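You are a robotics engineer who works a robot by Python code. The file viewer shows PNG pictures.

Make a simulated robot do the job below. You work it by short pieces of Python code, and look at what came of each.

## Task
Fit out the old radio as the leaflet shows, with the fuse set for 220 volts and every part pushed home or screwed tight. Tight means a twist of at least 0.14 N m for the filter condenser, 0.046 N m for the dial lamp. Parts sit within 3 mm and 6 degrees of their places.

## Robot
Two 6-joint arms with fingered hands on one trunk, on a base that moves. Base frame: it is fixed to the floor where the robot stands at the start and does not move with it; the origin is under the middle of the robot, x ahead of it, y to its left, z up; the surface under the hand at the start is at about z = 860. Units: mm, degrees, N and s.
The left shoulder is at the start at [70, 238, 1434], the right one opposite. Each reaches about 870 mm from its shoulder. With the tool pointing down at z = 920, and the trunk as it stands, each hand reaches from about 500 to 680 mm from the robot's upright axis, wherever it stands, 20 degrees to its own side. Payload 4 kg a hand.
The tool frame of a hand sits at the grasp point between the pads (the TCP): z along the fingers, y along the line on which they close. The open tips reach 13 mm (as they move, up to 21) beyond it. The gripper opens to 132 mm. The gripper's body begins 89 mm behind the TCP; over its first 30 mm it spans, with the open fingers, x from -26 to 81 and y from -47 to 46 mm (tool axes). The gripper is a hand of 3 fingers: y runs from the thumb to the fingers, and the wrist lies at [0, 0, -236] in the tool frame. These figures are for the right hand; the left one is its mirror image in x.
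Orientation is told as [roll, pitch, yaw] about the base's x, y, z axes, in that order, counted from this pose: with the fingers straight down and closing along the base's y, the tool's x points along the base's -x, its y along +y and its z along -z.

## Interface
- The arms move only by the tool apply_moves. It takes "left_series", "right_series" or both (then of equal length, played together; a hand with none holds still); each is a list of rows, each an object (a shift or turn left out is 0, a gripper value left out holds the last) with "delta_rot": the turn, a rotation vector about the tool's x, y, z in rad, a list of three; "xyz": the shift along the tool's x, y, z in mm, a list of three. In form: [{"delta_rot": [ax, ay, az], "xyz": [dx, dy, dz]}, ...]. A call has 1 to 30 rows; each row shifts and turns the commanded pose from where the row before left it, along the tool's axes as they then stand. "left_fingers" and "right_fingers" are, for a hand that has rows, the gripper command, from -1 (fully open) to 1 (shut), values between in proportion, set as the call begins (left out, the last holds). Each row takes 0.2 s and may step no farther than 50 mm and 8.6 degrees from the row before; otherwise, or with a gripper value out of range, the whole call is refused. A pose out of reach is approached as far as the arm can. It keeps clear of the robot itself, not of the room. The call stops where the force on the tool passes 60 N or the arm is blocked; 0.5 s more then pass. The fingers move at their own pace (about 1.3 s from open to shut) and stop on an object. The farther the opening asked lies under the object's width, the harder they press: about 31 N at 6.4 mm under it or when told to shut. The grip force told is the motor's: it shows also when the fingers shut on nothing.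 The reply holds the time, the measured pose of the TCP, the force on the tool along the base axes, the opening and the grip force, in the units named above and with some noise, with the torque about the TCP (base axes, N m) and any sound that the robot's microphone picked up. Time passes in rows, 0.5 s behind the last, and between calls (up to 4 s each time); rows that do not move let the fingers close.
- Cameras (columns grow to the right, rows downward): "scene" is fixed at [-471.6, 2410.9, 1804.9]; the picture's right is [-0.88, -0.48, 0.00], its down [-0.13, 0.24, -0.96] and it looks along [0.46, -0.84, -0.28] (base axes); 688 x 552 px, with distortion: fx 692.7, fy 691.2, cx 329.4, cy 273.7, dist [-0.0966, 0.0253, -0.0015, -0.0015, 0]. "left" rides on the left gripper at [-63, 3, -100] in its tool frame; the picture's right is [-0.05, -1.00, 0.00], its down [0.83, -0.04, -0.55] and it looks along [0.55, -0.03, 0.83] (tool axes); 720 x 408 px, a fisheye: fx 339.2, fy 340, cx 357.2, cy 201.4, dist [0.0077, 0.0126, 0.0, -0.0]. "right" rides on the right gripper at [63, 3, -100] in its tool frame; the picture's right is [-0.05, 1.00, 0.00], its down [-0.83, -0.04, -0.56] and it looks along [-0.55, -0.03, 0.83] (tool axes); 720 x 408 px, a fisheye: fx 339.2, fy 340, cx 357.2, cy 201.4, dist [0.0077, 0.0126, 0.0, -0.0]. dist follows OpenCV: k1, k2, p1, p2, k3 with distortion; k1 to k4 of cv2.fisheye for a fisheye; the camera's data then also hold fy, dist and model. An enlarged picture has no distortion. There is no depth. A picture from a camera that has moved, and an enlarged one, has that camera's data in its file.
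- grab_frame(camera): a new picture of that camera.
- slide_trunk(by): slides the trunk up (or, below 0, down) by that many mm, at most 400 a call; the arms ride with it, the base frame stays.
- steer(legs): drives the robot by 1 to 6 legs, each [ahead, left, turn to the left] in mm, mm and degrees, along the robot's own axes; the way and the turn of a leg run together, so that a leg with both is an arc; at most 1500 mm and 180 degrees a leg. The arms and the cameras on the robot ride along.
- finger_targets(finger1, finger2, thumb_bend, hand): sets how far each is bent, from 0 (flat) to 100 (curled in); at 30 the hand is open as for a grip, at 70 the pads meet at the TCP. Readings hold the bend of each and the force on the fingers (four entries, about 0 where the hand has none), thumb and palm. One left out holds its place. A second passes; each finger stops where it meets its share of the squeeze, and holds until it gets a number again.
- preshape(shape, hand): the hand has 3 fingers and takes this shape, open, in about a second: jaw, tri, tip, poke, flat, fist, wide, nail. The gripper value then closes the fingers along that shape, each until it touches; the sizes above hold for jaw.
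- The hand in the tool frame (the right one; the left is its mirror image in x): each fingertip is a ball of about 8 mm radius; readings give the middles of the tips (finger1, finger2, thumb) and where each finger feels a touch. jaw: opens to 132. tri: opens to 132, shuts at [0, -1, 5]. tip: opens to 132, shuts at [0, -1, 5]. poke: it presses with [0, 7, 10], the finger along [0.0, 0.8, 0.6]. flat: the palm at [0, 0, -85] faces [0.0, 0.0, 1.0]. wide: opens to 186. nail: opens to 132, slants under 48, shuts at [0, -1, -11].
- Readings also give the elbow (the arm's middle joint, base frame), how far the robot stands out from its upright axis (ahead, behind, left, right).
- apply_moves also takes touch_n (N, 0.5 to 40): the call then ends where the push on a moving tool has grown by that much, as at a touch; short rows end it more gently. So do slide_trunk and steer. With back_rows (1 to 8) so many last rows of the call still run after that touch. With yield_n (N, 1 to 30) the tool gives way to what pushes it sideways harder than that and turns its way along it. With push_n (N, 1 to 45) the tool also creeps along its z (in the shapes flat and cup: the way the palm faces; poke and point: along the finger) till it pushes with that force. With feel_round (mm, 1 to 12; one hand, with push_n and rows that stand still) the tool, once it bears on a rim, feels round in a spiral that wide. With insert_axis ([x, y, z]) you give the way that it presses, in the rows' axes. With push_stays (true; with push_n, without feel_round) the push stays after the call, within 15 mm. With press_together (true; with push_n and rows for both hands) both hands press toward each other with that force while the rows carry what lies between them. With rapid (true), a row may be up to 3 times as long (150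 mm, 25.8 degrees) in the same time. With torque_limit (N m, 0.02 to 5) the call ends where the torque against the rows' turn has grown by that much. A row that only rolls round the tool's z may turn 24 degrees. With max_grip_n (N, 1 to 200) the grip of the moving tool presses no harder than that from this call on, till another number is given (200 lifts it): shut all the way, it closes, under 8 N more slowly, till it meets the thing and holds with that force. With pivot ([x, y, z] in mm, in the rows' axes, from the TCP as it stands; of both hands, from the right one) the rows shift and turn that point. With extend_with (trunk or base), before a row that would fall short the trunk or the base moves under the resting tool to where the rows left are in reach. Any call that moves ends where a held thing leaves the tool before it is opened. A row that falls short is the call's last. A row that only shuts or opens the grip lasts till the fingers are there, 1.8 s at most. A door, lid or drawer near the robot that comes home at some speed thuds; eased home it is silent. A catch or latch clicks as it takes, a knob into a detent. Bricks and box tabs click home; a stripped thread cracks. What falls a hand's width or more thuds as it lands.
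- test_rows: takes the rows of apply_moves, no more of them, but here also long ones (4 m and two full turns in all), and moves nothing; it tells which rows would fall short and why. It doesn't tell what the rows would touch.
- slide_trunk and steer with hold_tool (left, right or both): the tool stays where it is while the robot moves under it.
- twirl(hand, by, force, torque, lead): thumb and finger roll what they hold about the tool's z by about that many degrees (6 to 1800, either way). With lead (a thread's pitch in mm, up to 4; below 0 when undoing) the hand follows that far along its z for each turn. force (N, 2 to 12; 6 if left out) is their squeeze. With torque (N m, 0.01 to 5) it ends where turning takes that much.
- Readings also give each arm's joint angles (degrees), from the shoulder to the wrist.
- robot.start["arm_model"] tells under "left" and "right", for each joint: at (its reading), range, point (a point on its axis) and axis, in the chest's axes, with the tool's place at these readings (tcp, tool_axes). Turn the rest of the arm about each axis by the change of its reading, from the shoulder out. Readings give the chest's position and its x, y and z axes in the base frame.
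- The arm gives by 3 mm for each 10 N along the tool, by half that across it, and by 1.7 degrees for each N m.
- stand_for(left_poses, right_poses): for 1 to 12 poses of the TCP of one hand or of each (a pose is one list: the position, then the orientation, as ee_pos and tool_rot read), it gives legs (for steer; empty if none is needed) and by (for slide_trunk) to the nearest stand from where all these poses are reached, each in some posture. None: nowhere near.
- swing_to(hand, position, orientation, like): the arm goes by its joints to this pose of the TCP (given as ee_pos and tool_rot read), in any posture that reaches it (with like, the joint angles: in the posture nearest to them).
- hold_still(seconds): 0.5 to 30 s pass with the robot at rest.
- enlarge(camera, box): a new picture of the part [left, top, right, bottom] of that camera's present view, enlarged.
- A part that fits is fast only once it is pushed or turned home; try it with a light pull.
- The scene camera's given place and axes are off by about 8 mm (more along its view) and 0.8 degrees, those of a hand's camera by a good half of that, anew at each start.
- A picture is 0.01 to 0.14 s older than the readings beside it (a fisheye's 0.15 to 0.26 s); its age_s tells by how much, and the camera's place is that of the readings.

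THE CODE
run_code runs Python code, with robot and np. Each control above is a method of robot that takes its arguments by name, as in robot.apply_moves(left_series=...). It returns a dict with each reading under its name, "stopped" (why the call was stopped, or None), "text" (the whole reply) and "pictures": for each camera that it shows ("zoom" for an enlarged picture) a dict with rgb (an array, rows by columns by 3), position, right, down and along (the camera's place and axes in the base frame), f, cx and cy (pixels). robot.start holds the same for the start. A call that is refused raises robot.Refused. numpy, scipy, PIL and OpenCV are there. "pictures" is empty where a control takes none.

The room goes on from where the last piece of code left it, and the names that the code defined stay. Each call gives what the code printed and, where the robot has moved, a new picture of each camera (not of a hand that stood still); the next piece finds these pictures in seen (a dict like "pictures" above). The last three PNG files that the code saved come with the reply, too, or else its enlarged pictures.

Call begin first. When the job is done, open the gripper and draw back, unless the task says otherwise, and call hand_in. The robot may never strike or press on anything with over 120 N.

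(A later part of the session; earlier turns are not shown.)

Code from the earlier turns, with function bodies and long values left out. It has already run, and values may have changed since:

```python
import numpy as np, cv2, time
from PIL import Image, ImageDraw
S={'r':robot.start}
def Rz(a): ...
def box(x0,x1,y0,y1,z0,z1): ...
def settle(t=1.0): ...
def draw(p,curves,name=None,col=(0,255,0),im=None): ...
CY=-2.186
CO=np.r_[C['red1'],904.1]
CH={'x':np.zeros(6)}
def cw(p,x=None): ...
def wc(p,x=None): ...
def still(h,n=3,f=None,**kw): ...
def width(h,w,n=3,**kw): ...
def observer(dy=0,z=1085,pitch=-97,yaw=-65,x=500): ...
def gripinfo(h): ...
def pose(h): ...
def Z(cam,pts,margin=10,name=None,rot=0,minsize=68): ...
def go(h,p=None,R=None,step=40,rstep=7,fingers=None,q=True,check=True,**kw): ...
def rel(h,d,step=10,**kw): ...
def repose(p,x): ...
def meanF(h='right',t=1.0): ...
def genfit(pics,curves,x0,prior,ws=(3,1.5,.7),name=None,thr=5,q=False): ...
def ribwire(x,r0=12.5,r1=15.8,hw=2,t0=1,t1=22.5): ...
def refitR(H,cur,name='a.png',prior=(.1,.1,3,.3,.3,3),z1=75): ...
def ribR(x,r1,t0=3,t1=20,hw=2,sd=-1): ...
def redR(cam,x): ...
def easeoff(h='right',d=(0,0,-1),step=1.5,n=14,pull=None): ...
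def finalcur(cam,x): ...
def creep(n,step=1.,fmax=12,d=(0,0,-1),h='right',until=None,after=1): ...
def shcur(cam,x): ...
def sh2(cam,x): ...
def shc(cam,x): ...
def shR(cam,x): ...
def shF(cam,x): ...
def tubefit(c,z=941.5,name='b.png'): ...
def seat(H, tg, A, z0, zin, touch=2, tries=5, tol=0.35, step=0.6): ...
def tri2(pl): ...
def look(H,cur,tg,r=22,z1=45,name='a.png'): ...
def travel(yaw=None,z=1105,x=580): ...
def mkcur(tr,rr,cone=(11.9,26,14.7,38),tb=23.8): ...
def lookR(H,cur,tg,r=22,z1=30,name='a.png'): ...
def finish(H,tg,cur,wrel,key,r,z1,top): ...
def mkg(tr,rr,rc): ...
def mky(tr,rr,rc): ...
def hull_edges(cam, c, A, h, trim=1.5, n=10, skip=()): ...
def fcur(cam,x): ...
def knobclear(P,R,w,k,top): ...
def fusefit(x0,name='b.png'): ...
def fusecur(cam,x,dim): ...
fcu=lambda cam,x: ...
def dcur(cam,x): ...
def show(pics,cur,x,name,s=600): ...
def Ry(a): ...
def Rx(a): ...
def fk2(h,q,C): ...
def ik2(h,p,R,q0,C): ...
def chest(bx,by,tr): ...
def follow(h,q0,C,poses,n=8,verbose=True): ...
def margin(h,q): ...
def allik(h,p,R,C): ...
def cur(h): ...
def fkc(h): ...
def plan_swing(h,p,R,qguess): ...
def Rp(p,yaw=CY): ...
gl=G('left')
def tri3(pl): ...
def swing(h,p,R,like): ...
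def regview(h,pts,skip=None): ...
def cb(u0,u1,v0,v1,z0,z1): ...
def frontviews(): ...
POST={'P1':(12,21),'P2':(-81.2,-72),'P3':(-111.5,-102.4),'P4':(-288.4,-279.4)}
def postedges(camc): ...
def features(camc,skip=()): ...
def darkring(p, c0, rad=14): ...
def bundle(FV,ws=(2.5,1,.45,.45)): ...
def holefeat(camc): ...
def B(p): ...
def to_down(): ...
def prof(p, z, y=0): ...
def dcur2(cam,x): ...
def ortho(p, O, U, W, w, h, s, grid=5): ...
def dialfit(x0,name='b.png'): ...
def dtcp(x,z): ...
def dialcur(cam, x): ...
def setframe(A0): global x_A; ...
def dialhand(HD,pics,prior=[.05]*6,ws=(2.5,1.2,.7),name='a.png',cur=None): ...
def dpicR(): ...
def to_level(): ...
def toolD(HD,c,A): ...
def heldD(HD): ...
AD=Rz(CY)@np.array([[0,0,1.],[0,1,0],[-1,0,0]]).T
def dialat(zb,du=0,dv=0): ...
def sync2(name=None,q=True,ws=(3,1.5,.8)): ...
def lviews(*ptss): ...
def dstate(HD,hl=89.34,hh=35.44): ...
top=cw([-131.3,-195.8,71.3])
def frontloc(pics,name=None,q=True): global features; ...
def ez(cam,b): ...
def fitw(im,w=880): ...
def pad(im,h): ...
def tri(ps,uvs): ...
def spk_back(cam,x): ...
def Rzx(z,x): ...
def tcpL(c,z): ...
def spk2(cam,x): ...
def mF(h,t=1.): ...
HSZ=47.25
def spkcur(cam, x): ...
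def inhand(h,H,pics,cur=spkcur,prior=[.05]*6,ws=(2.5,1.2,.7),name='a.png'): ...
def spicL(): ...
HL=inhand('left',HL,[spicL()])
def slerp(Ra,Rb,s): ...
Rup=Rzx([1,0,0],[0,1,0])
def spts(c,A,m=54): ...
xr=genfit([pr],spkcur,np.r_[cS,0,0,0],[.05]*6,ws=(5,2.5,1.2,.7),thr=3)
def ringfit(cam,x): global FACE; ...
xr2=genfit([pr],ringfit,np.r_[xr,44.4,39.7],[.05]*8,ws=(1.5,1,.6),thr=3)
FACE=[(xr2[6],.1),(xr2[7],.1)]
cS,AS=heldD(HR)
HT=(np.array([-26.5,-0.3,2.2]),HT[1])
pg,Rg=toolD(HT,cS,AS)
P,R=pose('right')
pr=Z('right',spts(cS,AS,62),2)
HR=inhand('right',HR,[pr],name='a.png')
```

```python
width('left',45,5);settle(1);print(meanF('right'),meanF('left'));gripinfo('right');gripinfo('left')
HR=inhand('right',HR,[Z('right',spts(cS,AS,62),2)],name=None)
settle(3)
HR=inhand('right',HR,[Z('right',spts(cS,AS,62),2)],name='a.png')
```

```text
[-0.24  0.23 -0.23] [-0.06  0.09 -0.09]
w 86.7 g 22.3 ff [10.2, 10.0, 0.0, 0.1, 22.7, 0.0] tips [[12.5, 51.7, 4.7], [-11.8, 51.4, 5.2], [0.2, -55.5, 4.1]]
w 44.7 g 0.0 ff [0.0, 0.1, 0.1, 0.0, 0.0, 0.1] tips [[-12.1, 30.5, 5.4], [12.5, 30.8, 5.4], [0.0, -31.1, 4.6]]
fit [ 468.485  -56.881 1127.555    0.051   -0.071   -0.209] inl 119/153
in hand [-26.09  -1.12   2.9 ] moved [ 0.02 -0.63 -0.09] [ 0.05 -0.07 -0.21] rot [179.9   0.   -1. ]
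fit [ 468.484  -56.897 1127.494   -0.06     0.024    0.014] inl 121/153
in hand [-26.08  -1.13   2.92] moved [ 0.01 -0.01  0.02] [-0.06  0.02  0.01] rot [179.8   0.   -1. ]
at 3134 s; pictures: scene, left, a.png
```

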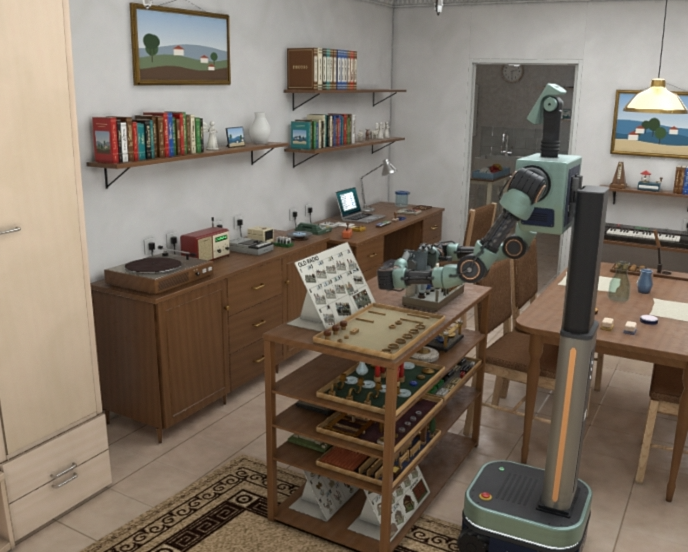

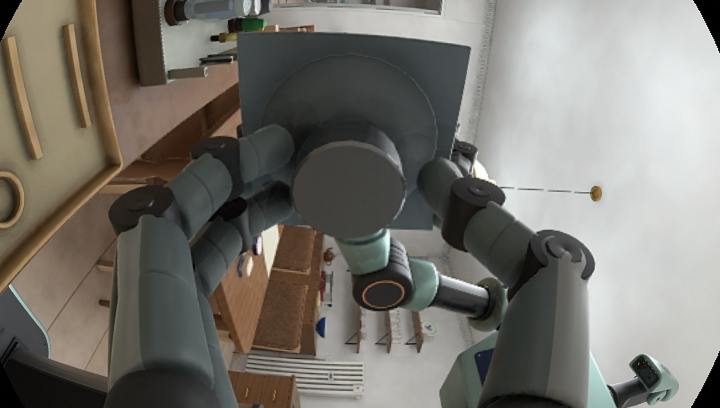

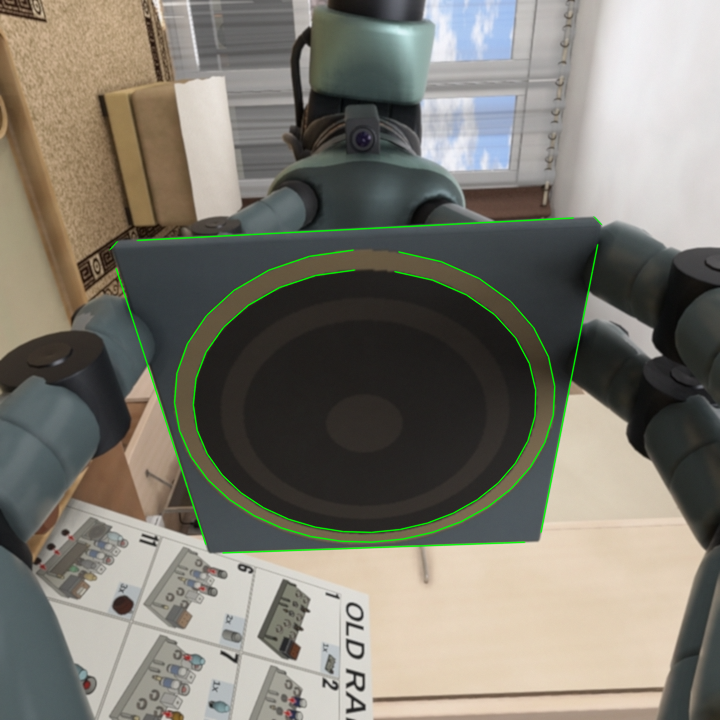

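```python
print(meanF('right',2),meanF('left',2));print(S['r']['text'])
width('left',70,4);print(meanF('right',2),meanF('left',1))
HR=inhand('right',HR,[Z('right',spts(cS,AS,62),2)],name=None)
```

```text
[0.08 0.1  0.2 ] [0.08 0.06 0.13]
t: 3137.7
left_ee_pos: [469.4, -18.8, 1129.6]
left_tool_rot: [-90.0, -0.1, -0.1]
left_force: [0.4, 0.1, 0.3]
left_mean force: [0.08, 0.06, 0.13]
left_moment: [0.01, 0.02, 0.04]
left_width: 44.7
left_gripper_force: 0.0
left_shape: jaw
left_bend: [56.0, 56.0, 57.0]
left_finger forces: [0.0, 0.1, 0.0, 0.0, 0.0, 0.0]
left_fingertips: [[-12.1, 30.5, 5.4], [12.5, 30.8, 5.4], [0.0, -31.1, 4.6]]
left_joint angles: [22.3, 6.3, 0.0, 59.2, 96.1, -93.0, 81.4]
left_elbow: [157.7, 213.8, 1201.4]
right_ee_pos: [442.5, -60.8, 1127.0]
right_tool_rot: [90.8, -1.3, 0.4]
right_force: [-0.5, -0.3, 0.3]
right_mean force: [0.03, 0.03, 0.06]
right_moment: [-0.06, 0.08, -0.02]
right_width: 86.7
right_gripper_force: 22.1
right_shape: jaw
right_bend: [43.0, 43.0, 43.0]
right_finger forces: [10.2, 10.1, 0.0, 0.0, 22.8, 0.0]
right_fingertips: [[12.5, 51.7, 4.7], [-11.8, 51.4, 5.2], [0.2, -55.5, 4.1]]
right_touch: [[12.2, 47.1, 4.8], [-11.4, 46.9, 4.3], [-0.3, -49.5, 3.6]]
right_joint angles: [17.0, -1.9, 0.0, 67.3, -91.8, 89.9, 82.9]
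right_elbow: [131.0, -285.0, 1190.3]
trunk travel left (down, up): [-930.0, 10.0]
robot x, y, heading: [-57.2, -59.1, -0.3]
stands out: [617.0, 268.0, 314.0, 316.0]
chest position: [-56.1, -77.8, 1487.6]
chest axes: [[1.0, -0.004, -0.0029], [0.004, 0.9999, 0.0141], [0.0029, -0.0141, 0.9999]]
[ 0.02 -0.01 -0.06] [-0.14  0.06 -0.18]
fit [ 468.512  -57.073 1127.275    0.029   -0.007   -0.02 ] inl 116/152
in hand [-26.09  -1.12   2.92] moved [-0.01  0.01  0.  ] [ 0.03 -0.01 -0.02] rot [179.8   0.1  -1. ]
at 3142 s; pictures: scene, left, 7021_zoom.png
```

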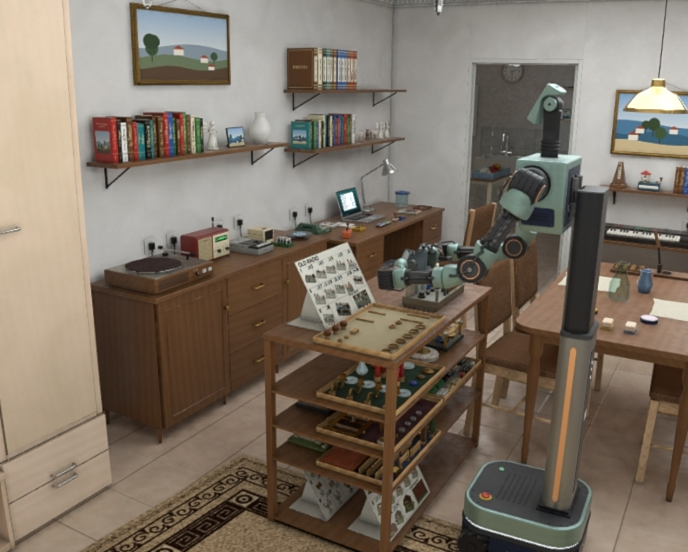

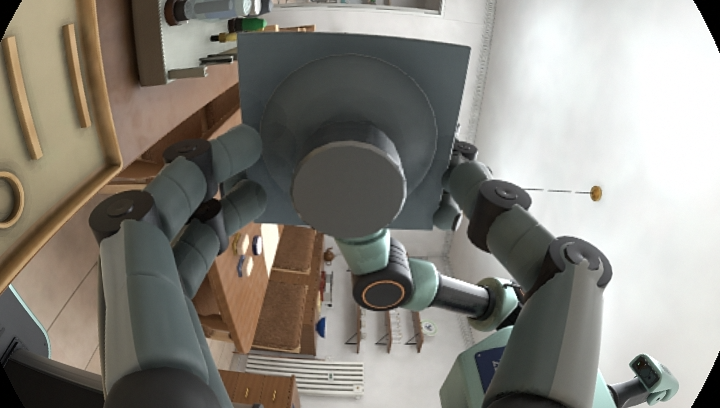

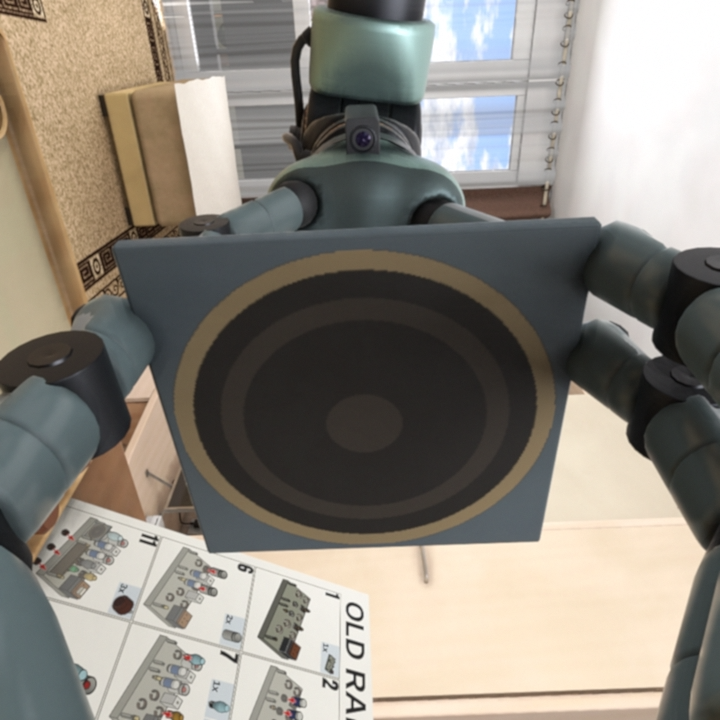

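```python
rel('left',[0,60,0],step=8);rel('left',[0,60,0],step=20);width('left',132,5)
qR,_=cur('right');CR=fkc('right')
Rins=Rz(CY)@Rzx([1,0,0],[0,0,1])
follow('right',qR,CR,[([440,-220,1120],Rz(60)@Rup),([425,-300,1090],Rz(30)@Rup),([420,-340,1075],Rz(CY)@Rup),([420,-340,1075],slerp(Rz(CY)@Rup,Rins,.5)),([420,-340,1075],Rins),([447,-340,1032],Rins),([447,-340,977],Rins)])
go('right',[440,-220,1120],Rz(60)@Rup,step=12,rstep=3);go('right',[425,-300,1090],Rz(30)@Rup,step=12,rstep=3)
settle(.5)
def spicR(m=58): c,A=heldD(HR);return Z('right',spts(c,A,m),2)
HR=inhand('right',HR,[spicR()]);print(meanF())
```

```text
q [ -6.  18.   0.  89. -67.  61.  82.] err 0.0 minwrist 61 elbow [  67. -322. 1184.]
q [-23.  20.   0.  98. -43.  31.  59.] err 0.0 minwrist 31 elbow [ -22. -330. 1200.]
q [-28.   4.   0. 102.  14.  16.  -9.] err 0.0 minwrist 16 elbow [ -56. -241. 1191.]
q [-28.   4.   0. 102.  14.  16.  36.] err 0.0 minwrist 16 elbow [ -56. -241. 1191.]
q [-28.   4.   0. 102.  14.  16.  81.] err 0.0 minwrist 16 elbow [ -56. -241. 1191.]
q [-20.   3.   0.  88.   8.  22.  86.] err 0.0 minwrist 17 elbow [ -16. -236. 1178.]
q [-15.   2.   0.  72.   5.  32.  89.] err 0.0 minwrist 23 elbow [  15. -233. 1171.]
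fit [ 440.32  -321.475 1087.969    0.14     0.075   -0.123] inl 128/151
in hand [-26.22  -1.12   3.08] moved [-0.13 -0.    0.16] [ 0.14  0.07 -0.12] rot [180.    0.2  -0.9]
[ 0.39  0.09 -0.3 ]
at 3156 s; pictures: scene, right, left, a.png
```

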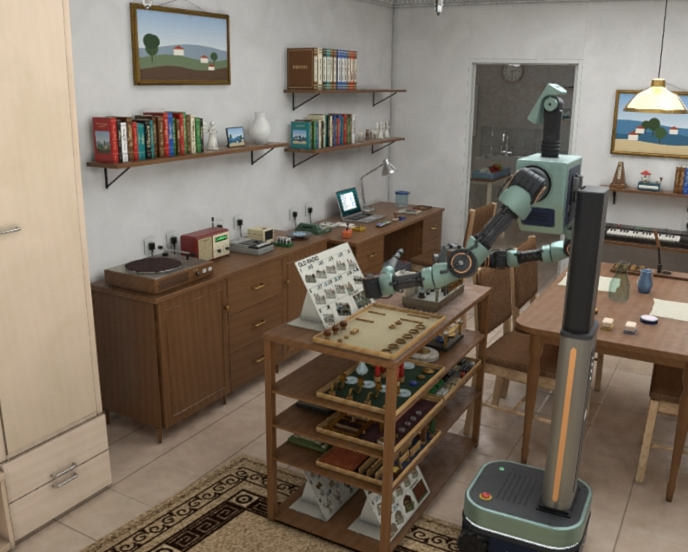

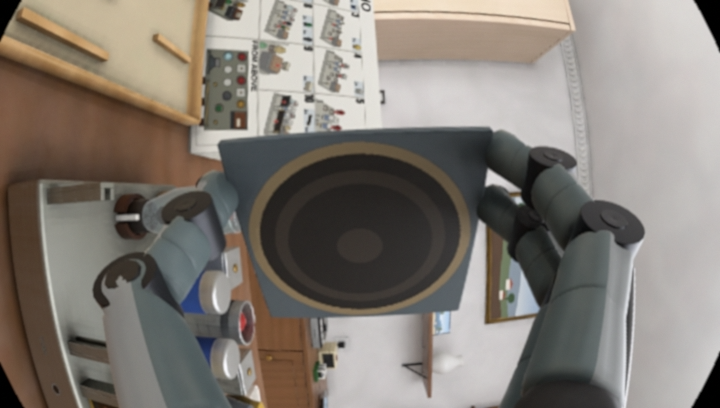

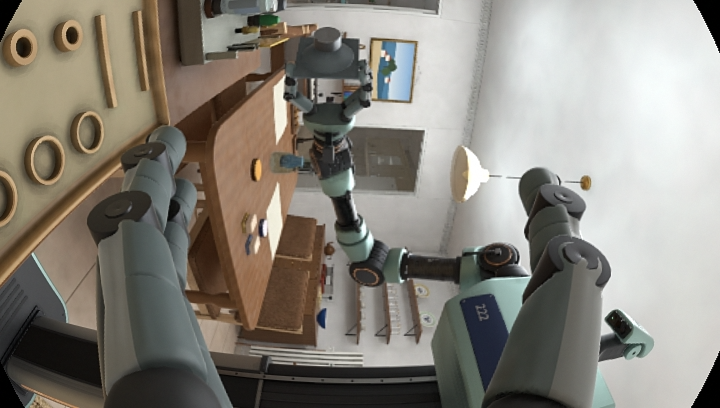

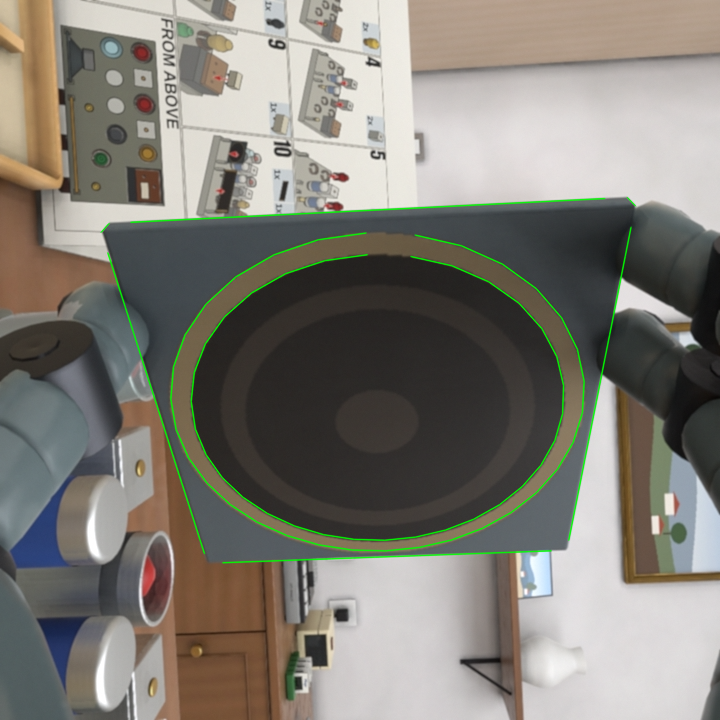

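```python
go('right',[420,-342,1075],Rz(CY)@Rup,step=10,rstep=3)
go('right',[420,-342,1075],slerp(Rz(CY)@Rup,Rins,.5),rstep=4);settle(.6)
HR=inhand('right',HR,[spicR()],name=None)
go('right',[420,-342,1075],Rins,rstep=4);settle(.6)
HR=inhand('right',HR,[spicR()],name=None);gripinfo('right');print(meanF())
go('left',[480,60,1110],[0,-97,-80]);observer(dy=-90,x=545);settle(.6)
HR=inhand('right',HR,[spicR()]);print(S['r']['right_joint angles'])
```

```text
fit [ 421.596 -359.675 1055.467   -0.329    1.611    0.21 ] inl 121/150
in hand [-26.33  -1.13   2.15] moved [-0.11 -0.01 -0.93] [-0.33  1.61  0.21] rot [179.6  -0.1   1.6]
fit [ 422.168 -341.627 1048.576    0.324    0.969    0.261] inl 117/154
in hand [-26.39  -0.9    1.64] moved [-0.05  0.23 -0.51] [0.32 0.97 0.26] rot [179.9  -0.5   3.1]
w 86.3 g 21.9 ff [10.7, 10.8, 0.0, 0.1, 21.6, 0.1] tips [[12.5, 51.7, 4.7], [-11.8, 51.4, 5.2], [0.2, -55.5, 4.1]]
[-0.13  0.02  0.1 ]
fit [ 422.385 -341.766 1048.604   -0.201   -0.074   -0.129] inl 119/151
in hand [-26.41  -0.91   1.79] moved [-0.02 -0.01  0.15] [-0.2  -0.07 -0.13] rot [179.7  -0.3   3. ]
[-27.7, 4.3, 0.0, 102.7, 15.0, 15.4, 78.0]
at 3174 s; pictures: scene, right, left, a.png
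```

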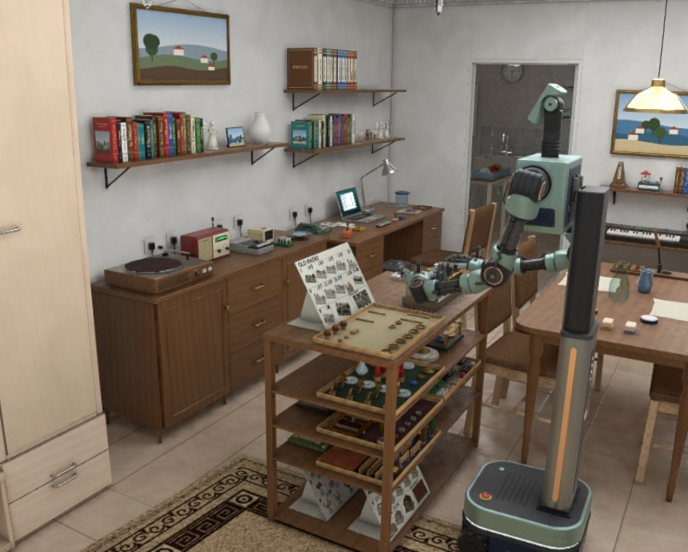

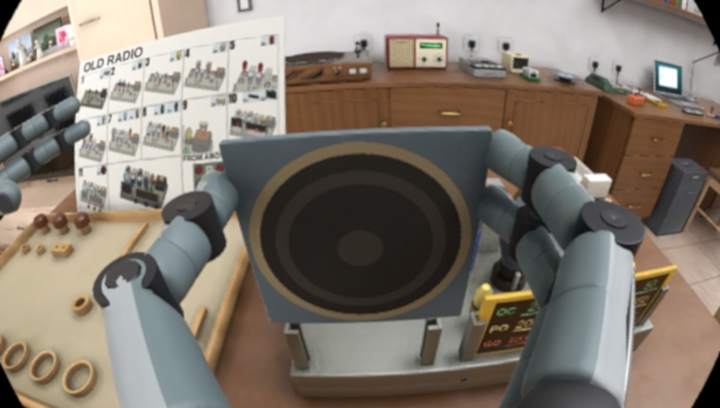

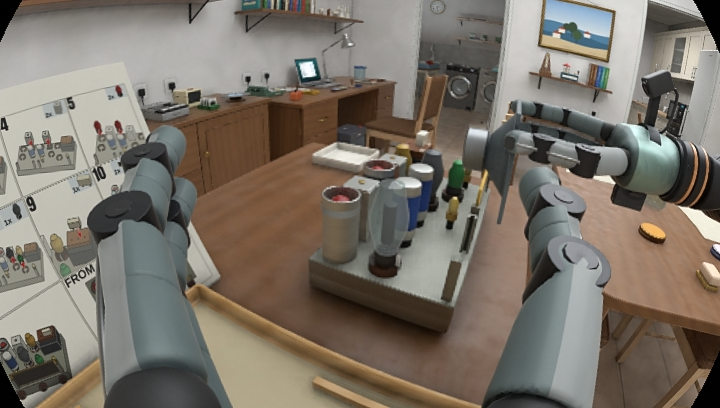

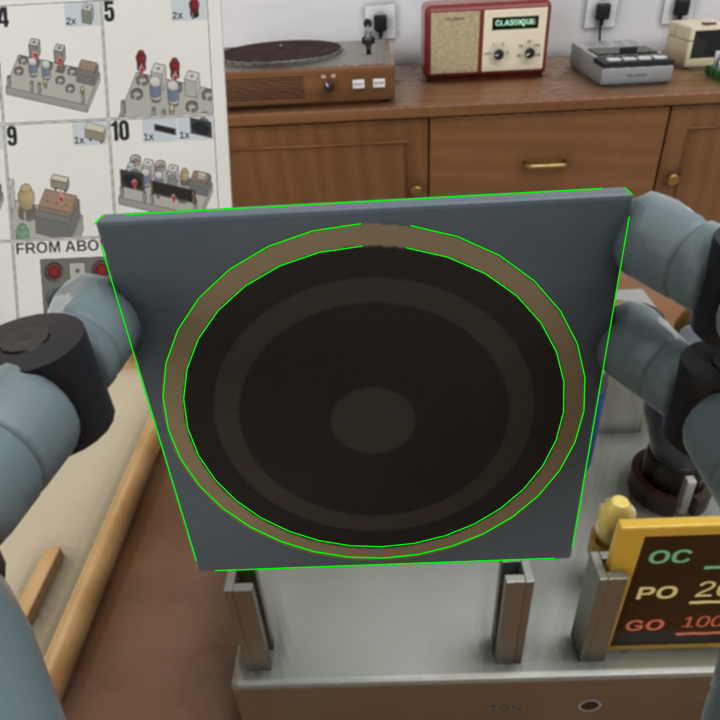

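```python
print(POST)
VS=(POST['P1'][0]+POST['P1'][1]+POST['P2'][0]+POST['P2'][1])/4;print('slot centre',VS,'dial centre',(sum(POST['P3'])+sum(POST['P4']))/4)
def spkat(zb,du=0,dv=0): return cw([-131.7-2+du,VS+dv,zb+HSZ])
def sstate(c,A):
    L=wc(c-A[:,0]*HSZ+A[:,1]*HSZ-A[:,2]*2);Rr=wc(c-A[:,0]*HSZ-A[:,1]*HSZ-A[:,2]*2);T=wc(c+A[:,0]*HSZ-A[:,2]*2)
    print('   bottom left',L.round(2),'bottom right',Rr.round(2),'mid v %.2f'%((L[1]+Rr[1])/2-VS),'top u',T[0].round(2))
p_,R_=toolD(HR,spkat(62),AD);print(p_)
go('right',p_,R_,step=6,rstep=2);settle(.8)
def smeasure(name='a.png'):
    global HR
    ws=[w for w in [Z('right',cb(-143,-126,-10,30,-5,55),0),Z('right',cb(-143,-126,-120,-60,-30,55),0),Z('right',cb(-143,-126,-120,30,-30,55),0)] if w is not None]
    x=frontloc(ws,q=False,name='b.png')
    HR=inhand('right',HR,[spicR()],name=None)
    c,A=heldD(HR);o=cw(wc(c,x));An=np.array([cw(wc(c+A[:,i],x))-o for i in range(3)]).T
    print('right camera:');sstate(o,An)
    pl=lviews(cb(-150,-85,-80,20,max(0,wc(c)[2]-HSZ-25),wc(c)[2]+HSZ))[0];pr=repose(spicR(),x)
    setframe(An);xx=genfit([pr,pl],spkcur,np.r_[o,0,0,0],[.05]*6,ws=(2.5,1.2,.7),thr=3);print('both:');sstate(xx[:3],x_A(xx))
    if name: show([pr,pl],spkcur,xx,name,s=720)
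    return xx[:3],x_A(xx)
cM,AM_=smeasure()
```

```text
{'P1': (12, 21), 'P2': (-81.2, -72), 'P3': (-111.5, -102.4), 'P4': (-288.4, -279.4)}
slot centre -30.05 dial centre -195.42499999999998
[173038.018 172140.336 173386.883]
Traceback (most recent call last):
  File "code254", line 8, in <module>
    go('right',p_,R_,step=6,rstep=2);settle(.8)
    ~~^^^^^^^^^^^^^^^^^^^^^^^^^^^^^^
  File "code45", line 48, in go
    if check: chk(h,rows if len(rows)<=30 else mkrows(p0,Ra,p,Rb,n=30))
              ~~~^^^^^^^^^^^^^^^^^^^^^^^^^^^^^^^^^^^^^^^^^^^^^^^^^^^^^^
  File "code20", line 7, in chk
    t=robot.test_rows(**{h+'_series':rows})['text']
      ~~~~~~~~~~~~~~~^^^^^^^^^^^^^^^^^^^^^^
Refused: 5800.583547770785 is not a number from -1500 to 1500
at 3174 s; pictures: none, as the robot has not moved
```

```python
import types,dis
used={}
for n,f in list(globals().items()):
    if isinstance(f,types.FunctionType) and f.__globals__ is globals():
        def gl(co):
            s={i.argval for i in dis.get_instructions(co) if i.opname=='LOAD_GLOBAL'}
            for c_ in co.co_consts:
                if isinstance(c_,types.CodeType): s|=gl(c_)
            return s
        for g in gl(f.__code__):
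            if g in globals() and not callable(globals()[g]) and not isinstance(globals()[g],types.ModuleType): used.setdefault(g,[]).append(n)
for g,v in sorted(used.items()): print(g,v[:6])
print(CR,CO,CY)
```

```text
AM ['fk_chest', 'ik', 'fk2', 'ik2', 'margin']
Ad ['prof']
BOXF ['features2']
CAL ['feats']
CANH ['cancurves', 'pickcan']
CANS ['cancurves']
CH ['cw', 'wc', 'locate', 'sync']
CM ['features0', 'finish']
CMID ['cw', 'wc']
CO ['c2w', 'w2c']
CR ['c2w', 'w2c']
CT ['fix']
DD ['dialfit']
DEL ['fix']
EST ['pose', 'blend', 'sync', 'upd0', 'sync2']
EXTRA ['features1']
FA ['res2']
FACE ['spkcur']
FB ['res2']
FD ['fcu']
HOLE ['holefeat', 'bundle']
HR ['spicR']
HR_ ['holefeat', 'bundle']
HSZ ['spkcur', 'spkat', 'sstate']
L1 ['probe']
LEAF ['leafviews']
MLs ['lampz', 'lampstroke']
N0 ['resid', 'res2']
O ['resid', 'res2']
OB ['clearance', 'finish']
POST ['postedges']
R0 ['rpy2R', 'R2rpy', 'Rt', 'toU', 'handviews', 'partpose']
RV ['radviews', 'rs']
S ['brief', 'ik', 'basey', 'basex', 'gripinfo', 'base_to']
SH ['shc', 'shR', 'shF']
SKF2 ['frontloc']
SKIP ['sync', 'leftfit', 'leftview', 'finish', 'regview', 'bundle']
TV ['trayviews']
U ['resid', 'res2']
VP ['res2']
VS ['spkat', 'sstate']
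W ['resid', 'res2']
XR ['relook']
cd ['prof']
keys ['res2']
ki ['flat']
meas ['rs']
pl ['relook']
pr ['relook']
robot ['am', 'test', 'zoom', 'grab', 'chk', 'settle']
sift ['feats']
sk ['unpack', 'features0']
tg ['relook', 'leftfit', 'regrip', 'showheld', 'lampz', 'lampstroke']
y ['redR', 'finalcur']
[ -54.69   -90.679 1486.677] [ 584.277 -315.219  904.1  ] -2.186
at 3174 s; pictures: none, as the robot has not moved
```

```python
import subprocess;print(subprocess.run("grep -n 'CR' lib*.py | head",shell=True,capture_output=True,text=True).stdout)
CR=Rz(CY)
print(CH['x'],cw([-131.3,-195.8,71.3]),top, wc([440.949,-505.595,999.676]))
p_,R_=toolD(HR,spkat(62),AD);print(p_,R_)
```

```text
[0. 0. 0. 0. 0. 0.] [ 445.604 -505.868  975.4  ] [ 445.604 -505.868  975.4  ] [-135.962 -195.705   95.576]
[ 446.816 -341.045 1039.68 ] [[-0.034 -0.034  0.999]
 [-0.002 -0.999 -0.034]
 [ 0.999 -0.003  0.034]]
at 3174 s; pictures: none, as the robot has not moved
```

```python
go('right',p_,R_,step=6,rstep=2);settle(.8)
def smeasure(name='a.png'):
    global HR
    ws=[w for w in [Z('right',cb(-143,-126,-10,30,-5,55),0),Z('right',cb(-143,-126,-120,-60,-30,55),0),Z('right',cb(-143,-126,-120,30,-30,55),0)] if w is not None]
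    x=frontloc(ws,q=False)
    draw(ws[-1],[cw(P,x) for k,P,Po,pol in postedges(wc(ws[-1]['position'],x))+holefeat(wc(ws[-1]['position'],x))],'b.png')
    HR=inhand('right',HR,[spicR()],name=None)
    c,A=heldD(HR);o=cw(wc(c,x));An=np.array([cw(wc(c+A[:,i],x))-o for i in range(3)]).T
    print('right camera:');sstate(o,An)
    pl=lviews(cb(-150,-85,-80,20,max(0,wc(c)[2]-HSZ-25),wc(c)[2]+HSZ))[0];pr=repose(spicR(),x)
    setframe(An);xx=genfit([pr,pl],spkcur,np.r_[o,0,0,0],[.05]*6,ws=(2.5,1.2,.7),thr=3);print('both:');sstate(xx[:3],x_A(xx))
    if name: show([pr,pl],spkcur,xx,name,s=720)
    return xx[:3],x_A(xx)
cM,AM_=smeasure()
```

```text
chassis offset [-0.994  1.969  6.013  0.15  -0.723  1.293] inliers 92/137 {'P1': 19, 'P2': 22, 'P3': 29, 'k1': 22}
fit [ 449.419 -340.171 1013.151   -0.213    0.242    0.037] inl 118/154
in hand [-26.38  -0.89   1.74] moved [ 0.03  0.02 -0.05] [-0.21  0.24  0.04] rot [179.5  -0.3   3.4]
right camera:
   bottom left [-126.95   17.06   56.41] bottom right [-129.34  -77.41   56.4 ] mid v -0.12 top u -126.34
fit [ 453.654 -340.383 1007.796    0.296   -0.089    0.265] inl 136/211
both:
   bottom left [-127.45   16.88   56.21] bottom right [-129.35  -77.6    56.62] mid v -0.31 top u -126.73
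at 3178 s; pictures: scene, right, b.png, a.png
```

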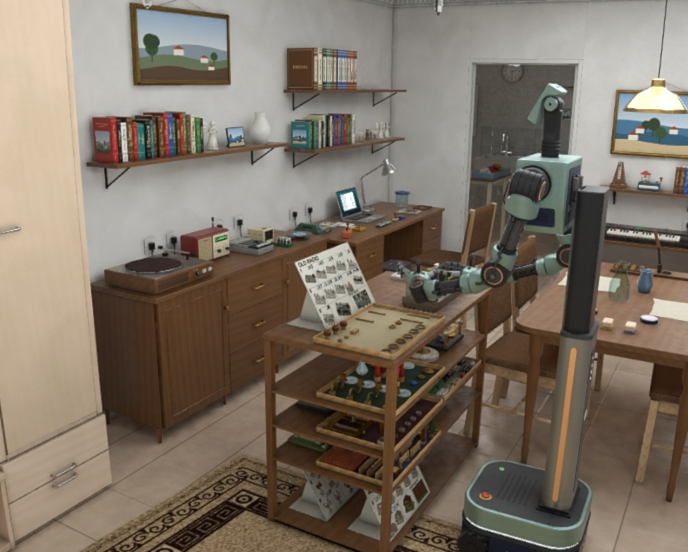

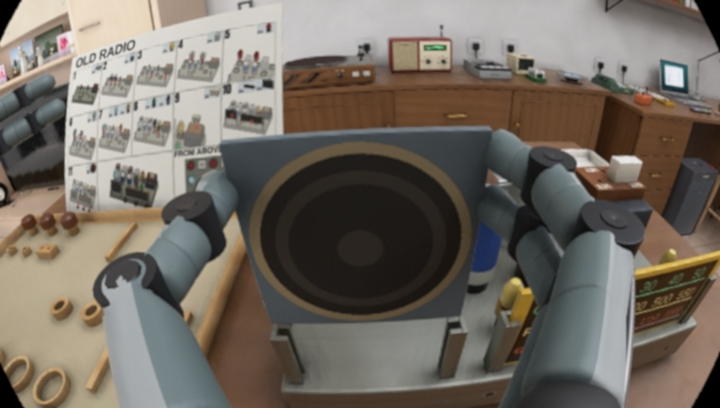

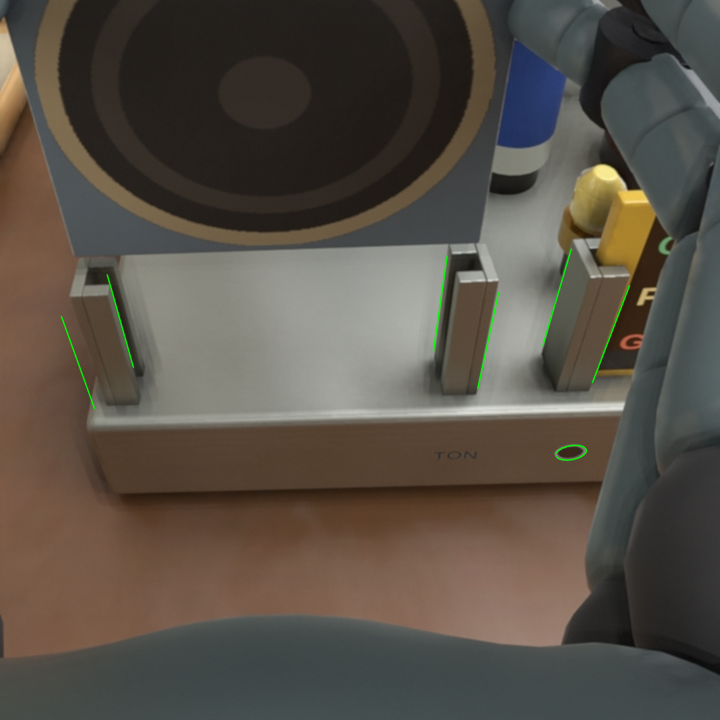

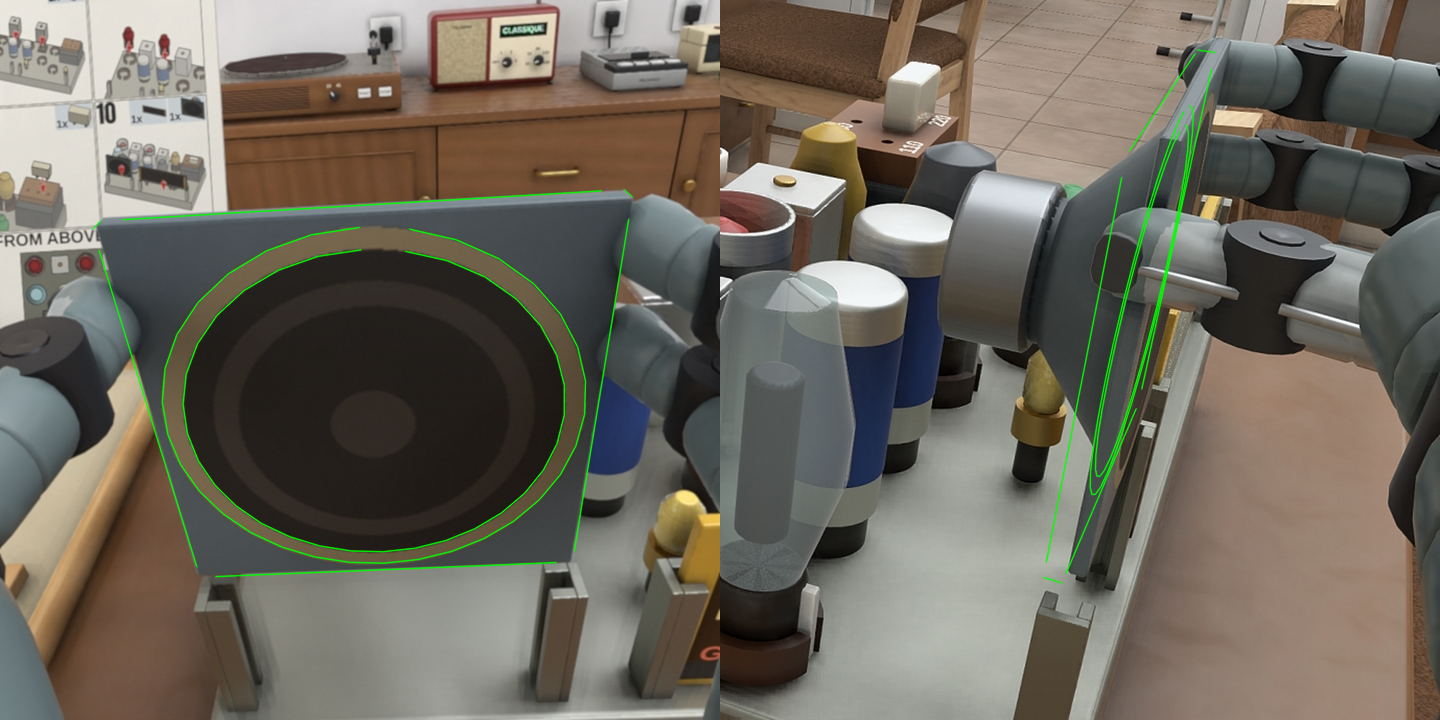

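```python
def posttop(k):
    v0,v1=POST[k];return np.array([[-137,v0,49.8],[-137,v1,49.8],[-126.4,v1,49.8],[-126.4,v0,49.8],[-137,v0,49.8],[-137,v0,0],[-137,v1,0],[-137,v1,49.8]])
def spkbot(c,A): return c+np.array([[-HSZ+15,HSZ,0],[-HSZ,HSZ,0],[-HSZ,-HSZ,0],[-HSZ+15,-HSZ,0]])@A.T
c,A=heldD(HR);sstate(c,A)
zr=[Z('right',cb(-140,-123,v0,v1,20,68),0) for v0,v1 in ((5,28),(-88,-65))]+[Z('right',cb(-143,-126,-120,30,-30,55),0)]
zl=lviews(cb(-142,-121,5,28,35,72),cb(-142,-121,-88,-65,35,72),cb(-150,-120,-120,28,-5,72))
cv_=[cw(posttop(k)) for k in ('P1','P2','P3')]+[spkbot(c,A),spkbot(c-A[:,2]*4,A)]
Image.fromarray(np.hstack([cv2.resize(draw(p,cv_[:4]),(600,600),interpolation=cv2.INTER_AREA) for p in zr])).save('a.png')
Image.fromarray(np.hstack([cv2.resize(draw(p,cv_),(600,600),interpolation=cv2.INTER_AREA) for p in zl])).save('b.png')
```

```text
bottom left [-131.99   17.31   61.93] bottom right [-132.24  -77.19   61.65] mid v 0.11 top u -131.5
at 3178 s; pictures: a.png, b.png
```

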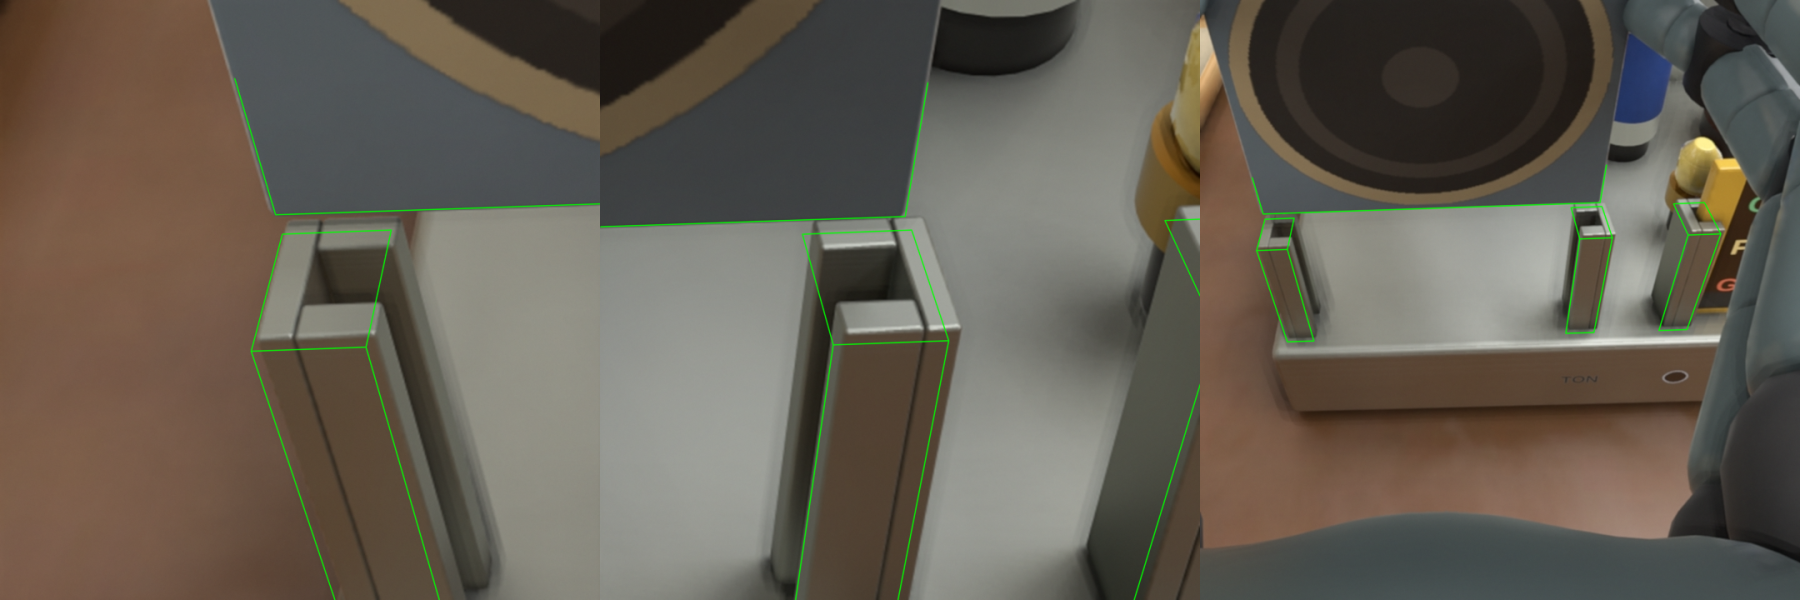

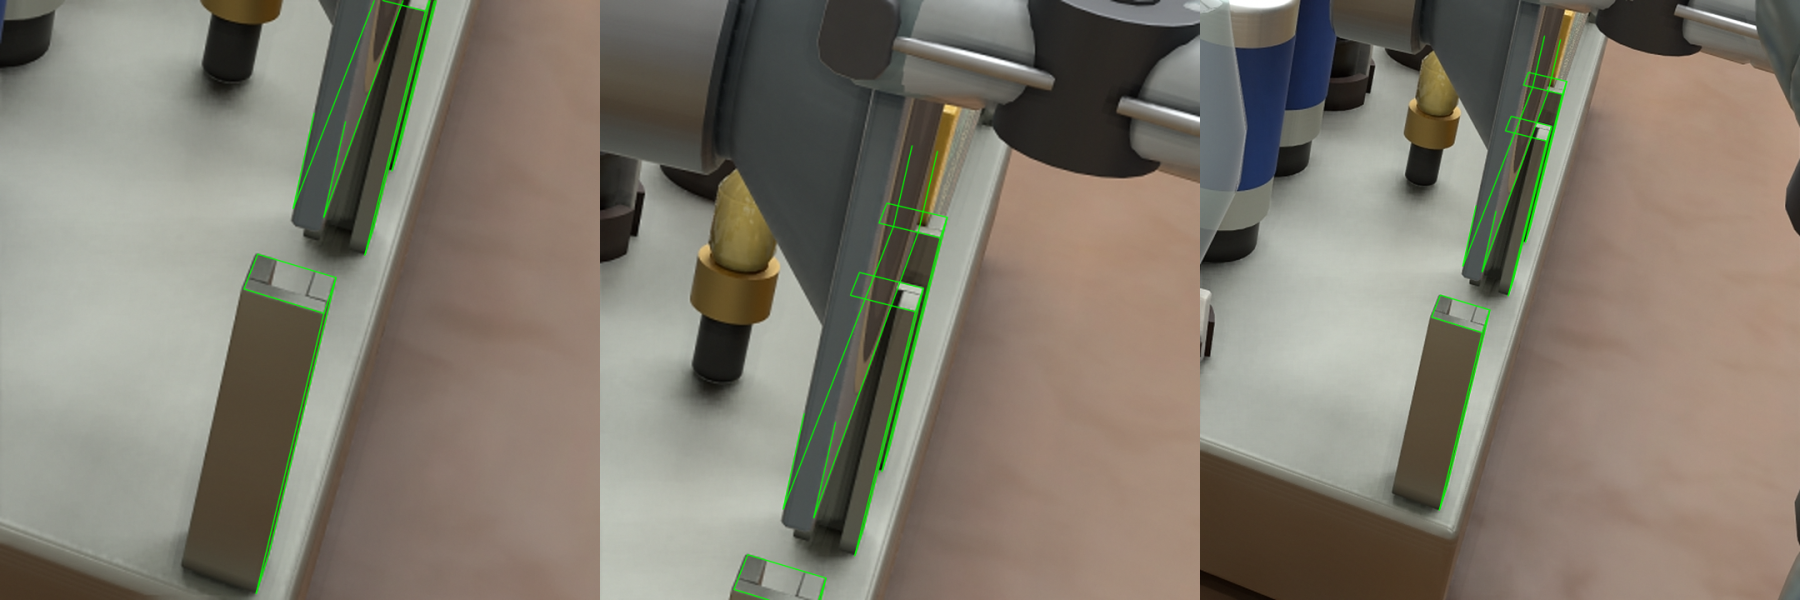

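```python
p_,R_=toolD(HR,spkat(53.5,0,-.65),AD)
go('right',p_,R_,step=2,rstep=1);settle(.8)
def slook(z0=35):
    global HR
    HR=inhand('right',HR,[spicR()],name=None)
    c,A=heldD(HR);sstate(c,A)
    zr=[Z('right',cb(-140,-123,v0,v1,z0,z0+25),0) for v0,v1 in ((5,28),(-88,-65))]
    zl=lviews(cb(-142,-121,5,28,z0,z0+30))
    cv_=[cw(posttop(k)) for k in ('P1','P2')]+[spkbot(c,A),spkbot(c-A[:,2]*4,A)]
    Image.fromarray(np.hstack([cv2.resize(p['rgb'],(600,600),interpolation=cv2.INTER_AREA) for p in zr+zl])).save('a.png')
    Image.fromarray(np.hstack([cv2.resize(draw(p,cv_),(600,600),interpolation=cv2.INTER_AREA) for p in zr+zl])).save('b.png')
slook();print(meanF())
```

```text
fit [ 449.291 -340.735 1004.885   -0.002   -0.187    0.207] inl 112/156
in hand [-26.34  -0.96   1.46] moved [ 0.04 -0.07 -0.28] [-0.   -0.19  0.21] rot [179.5  -0.7   3.1]
   bottom left [-131.6    16.52   53.46] bottom right [-131.82  -77.98   53.63] mid v -0.68 top u -132.12
[-0.16 -0.12 -0.24]
at 3181 s; pictures: scene, right, a.png, b.png
```

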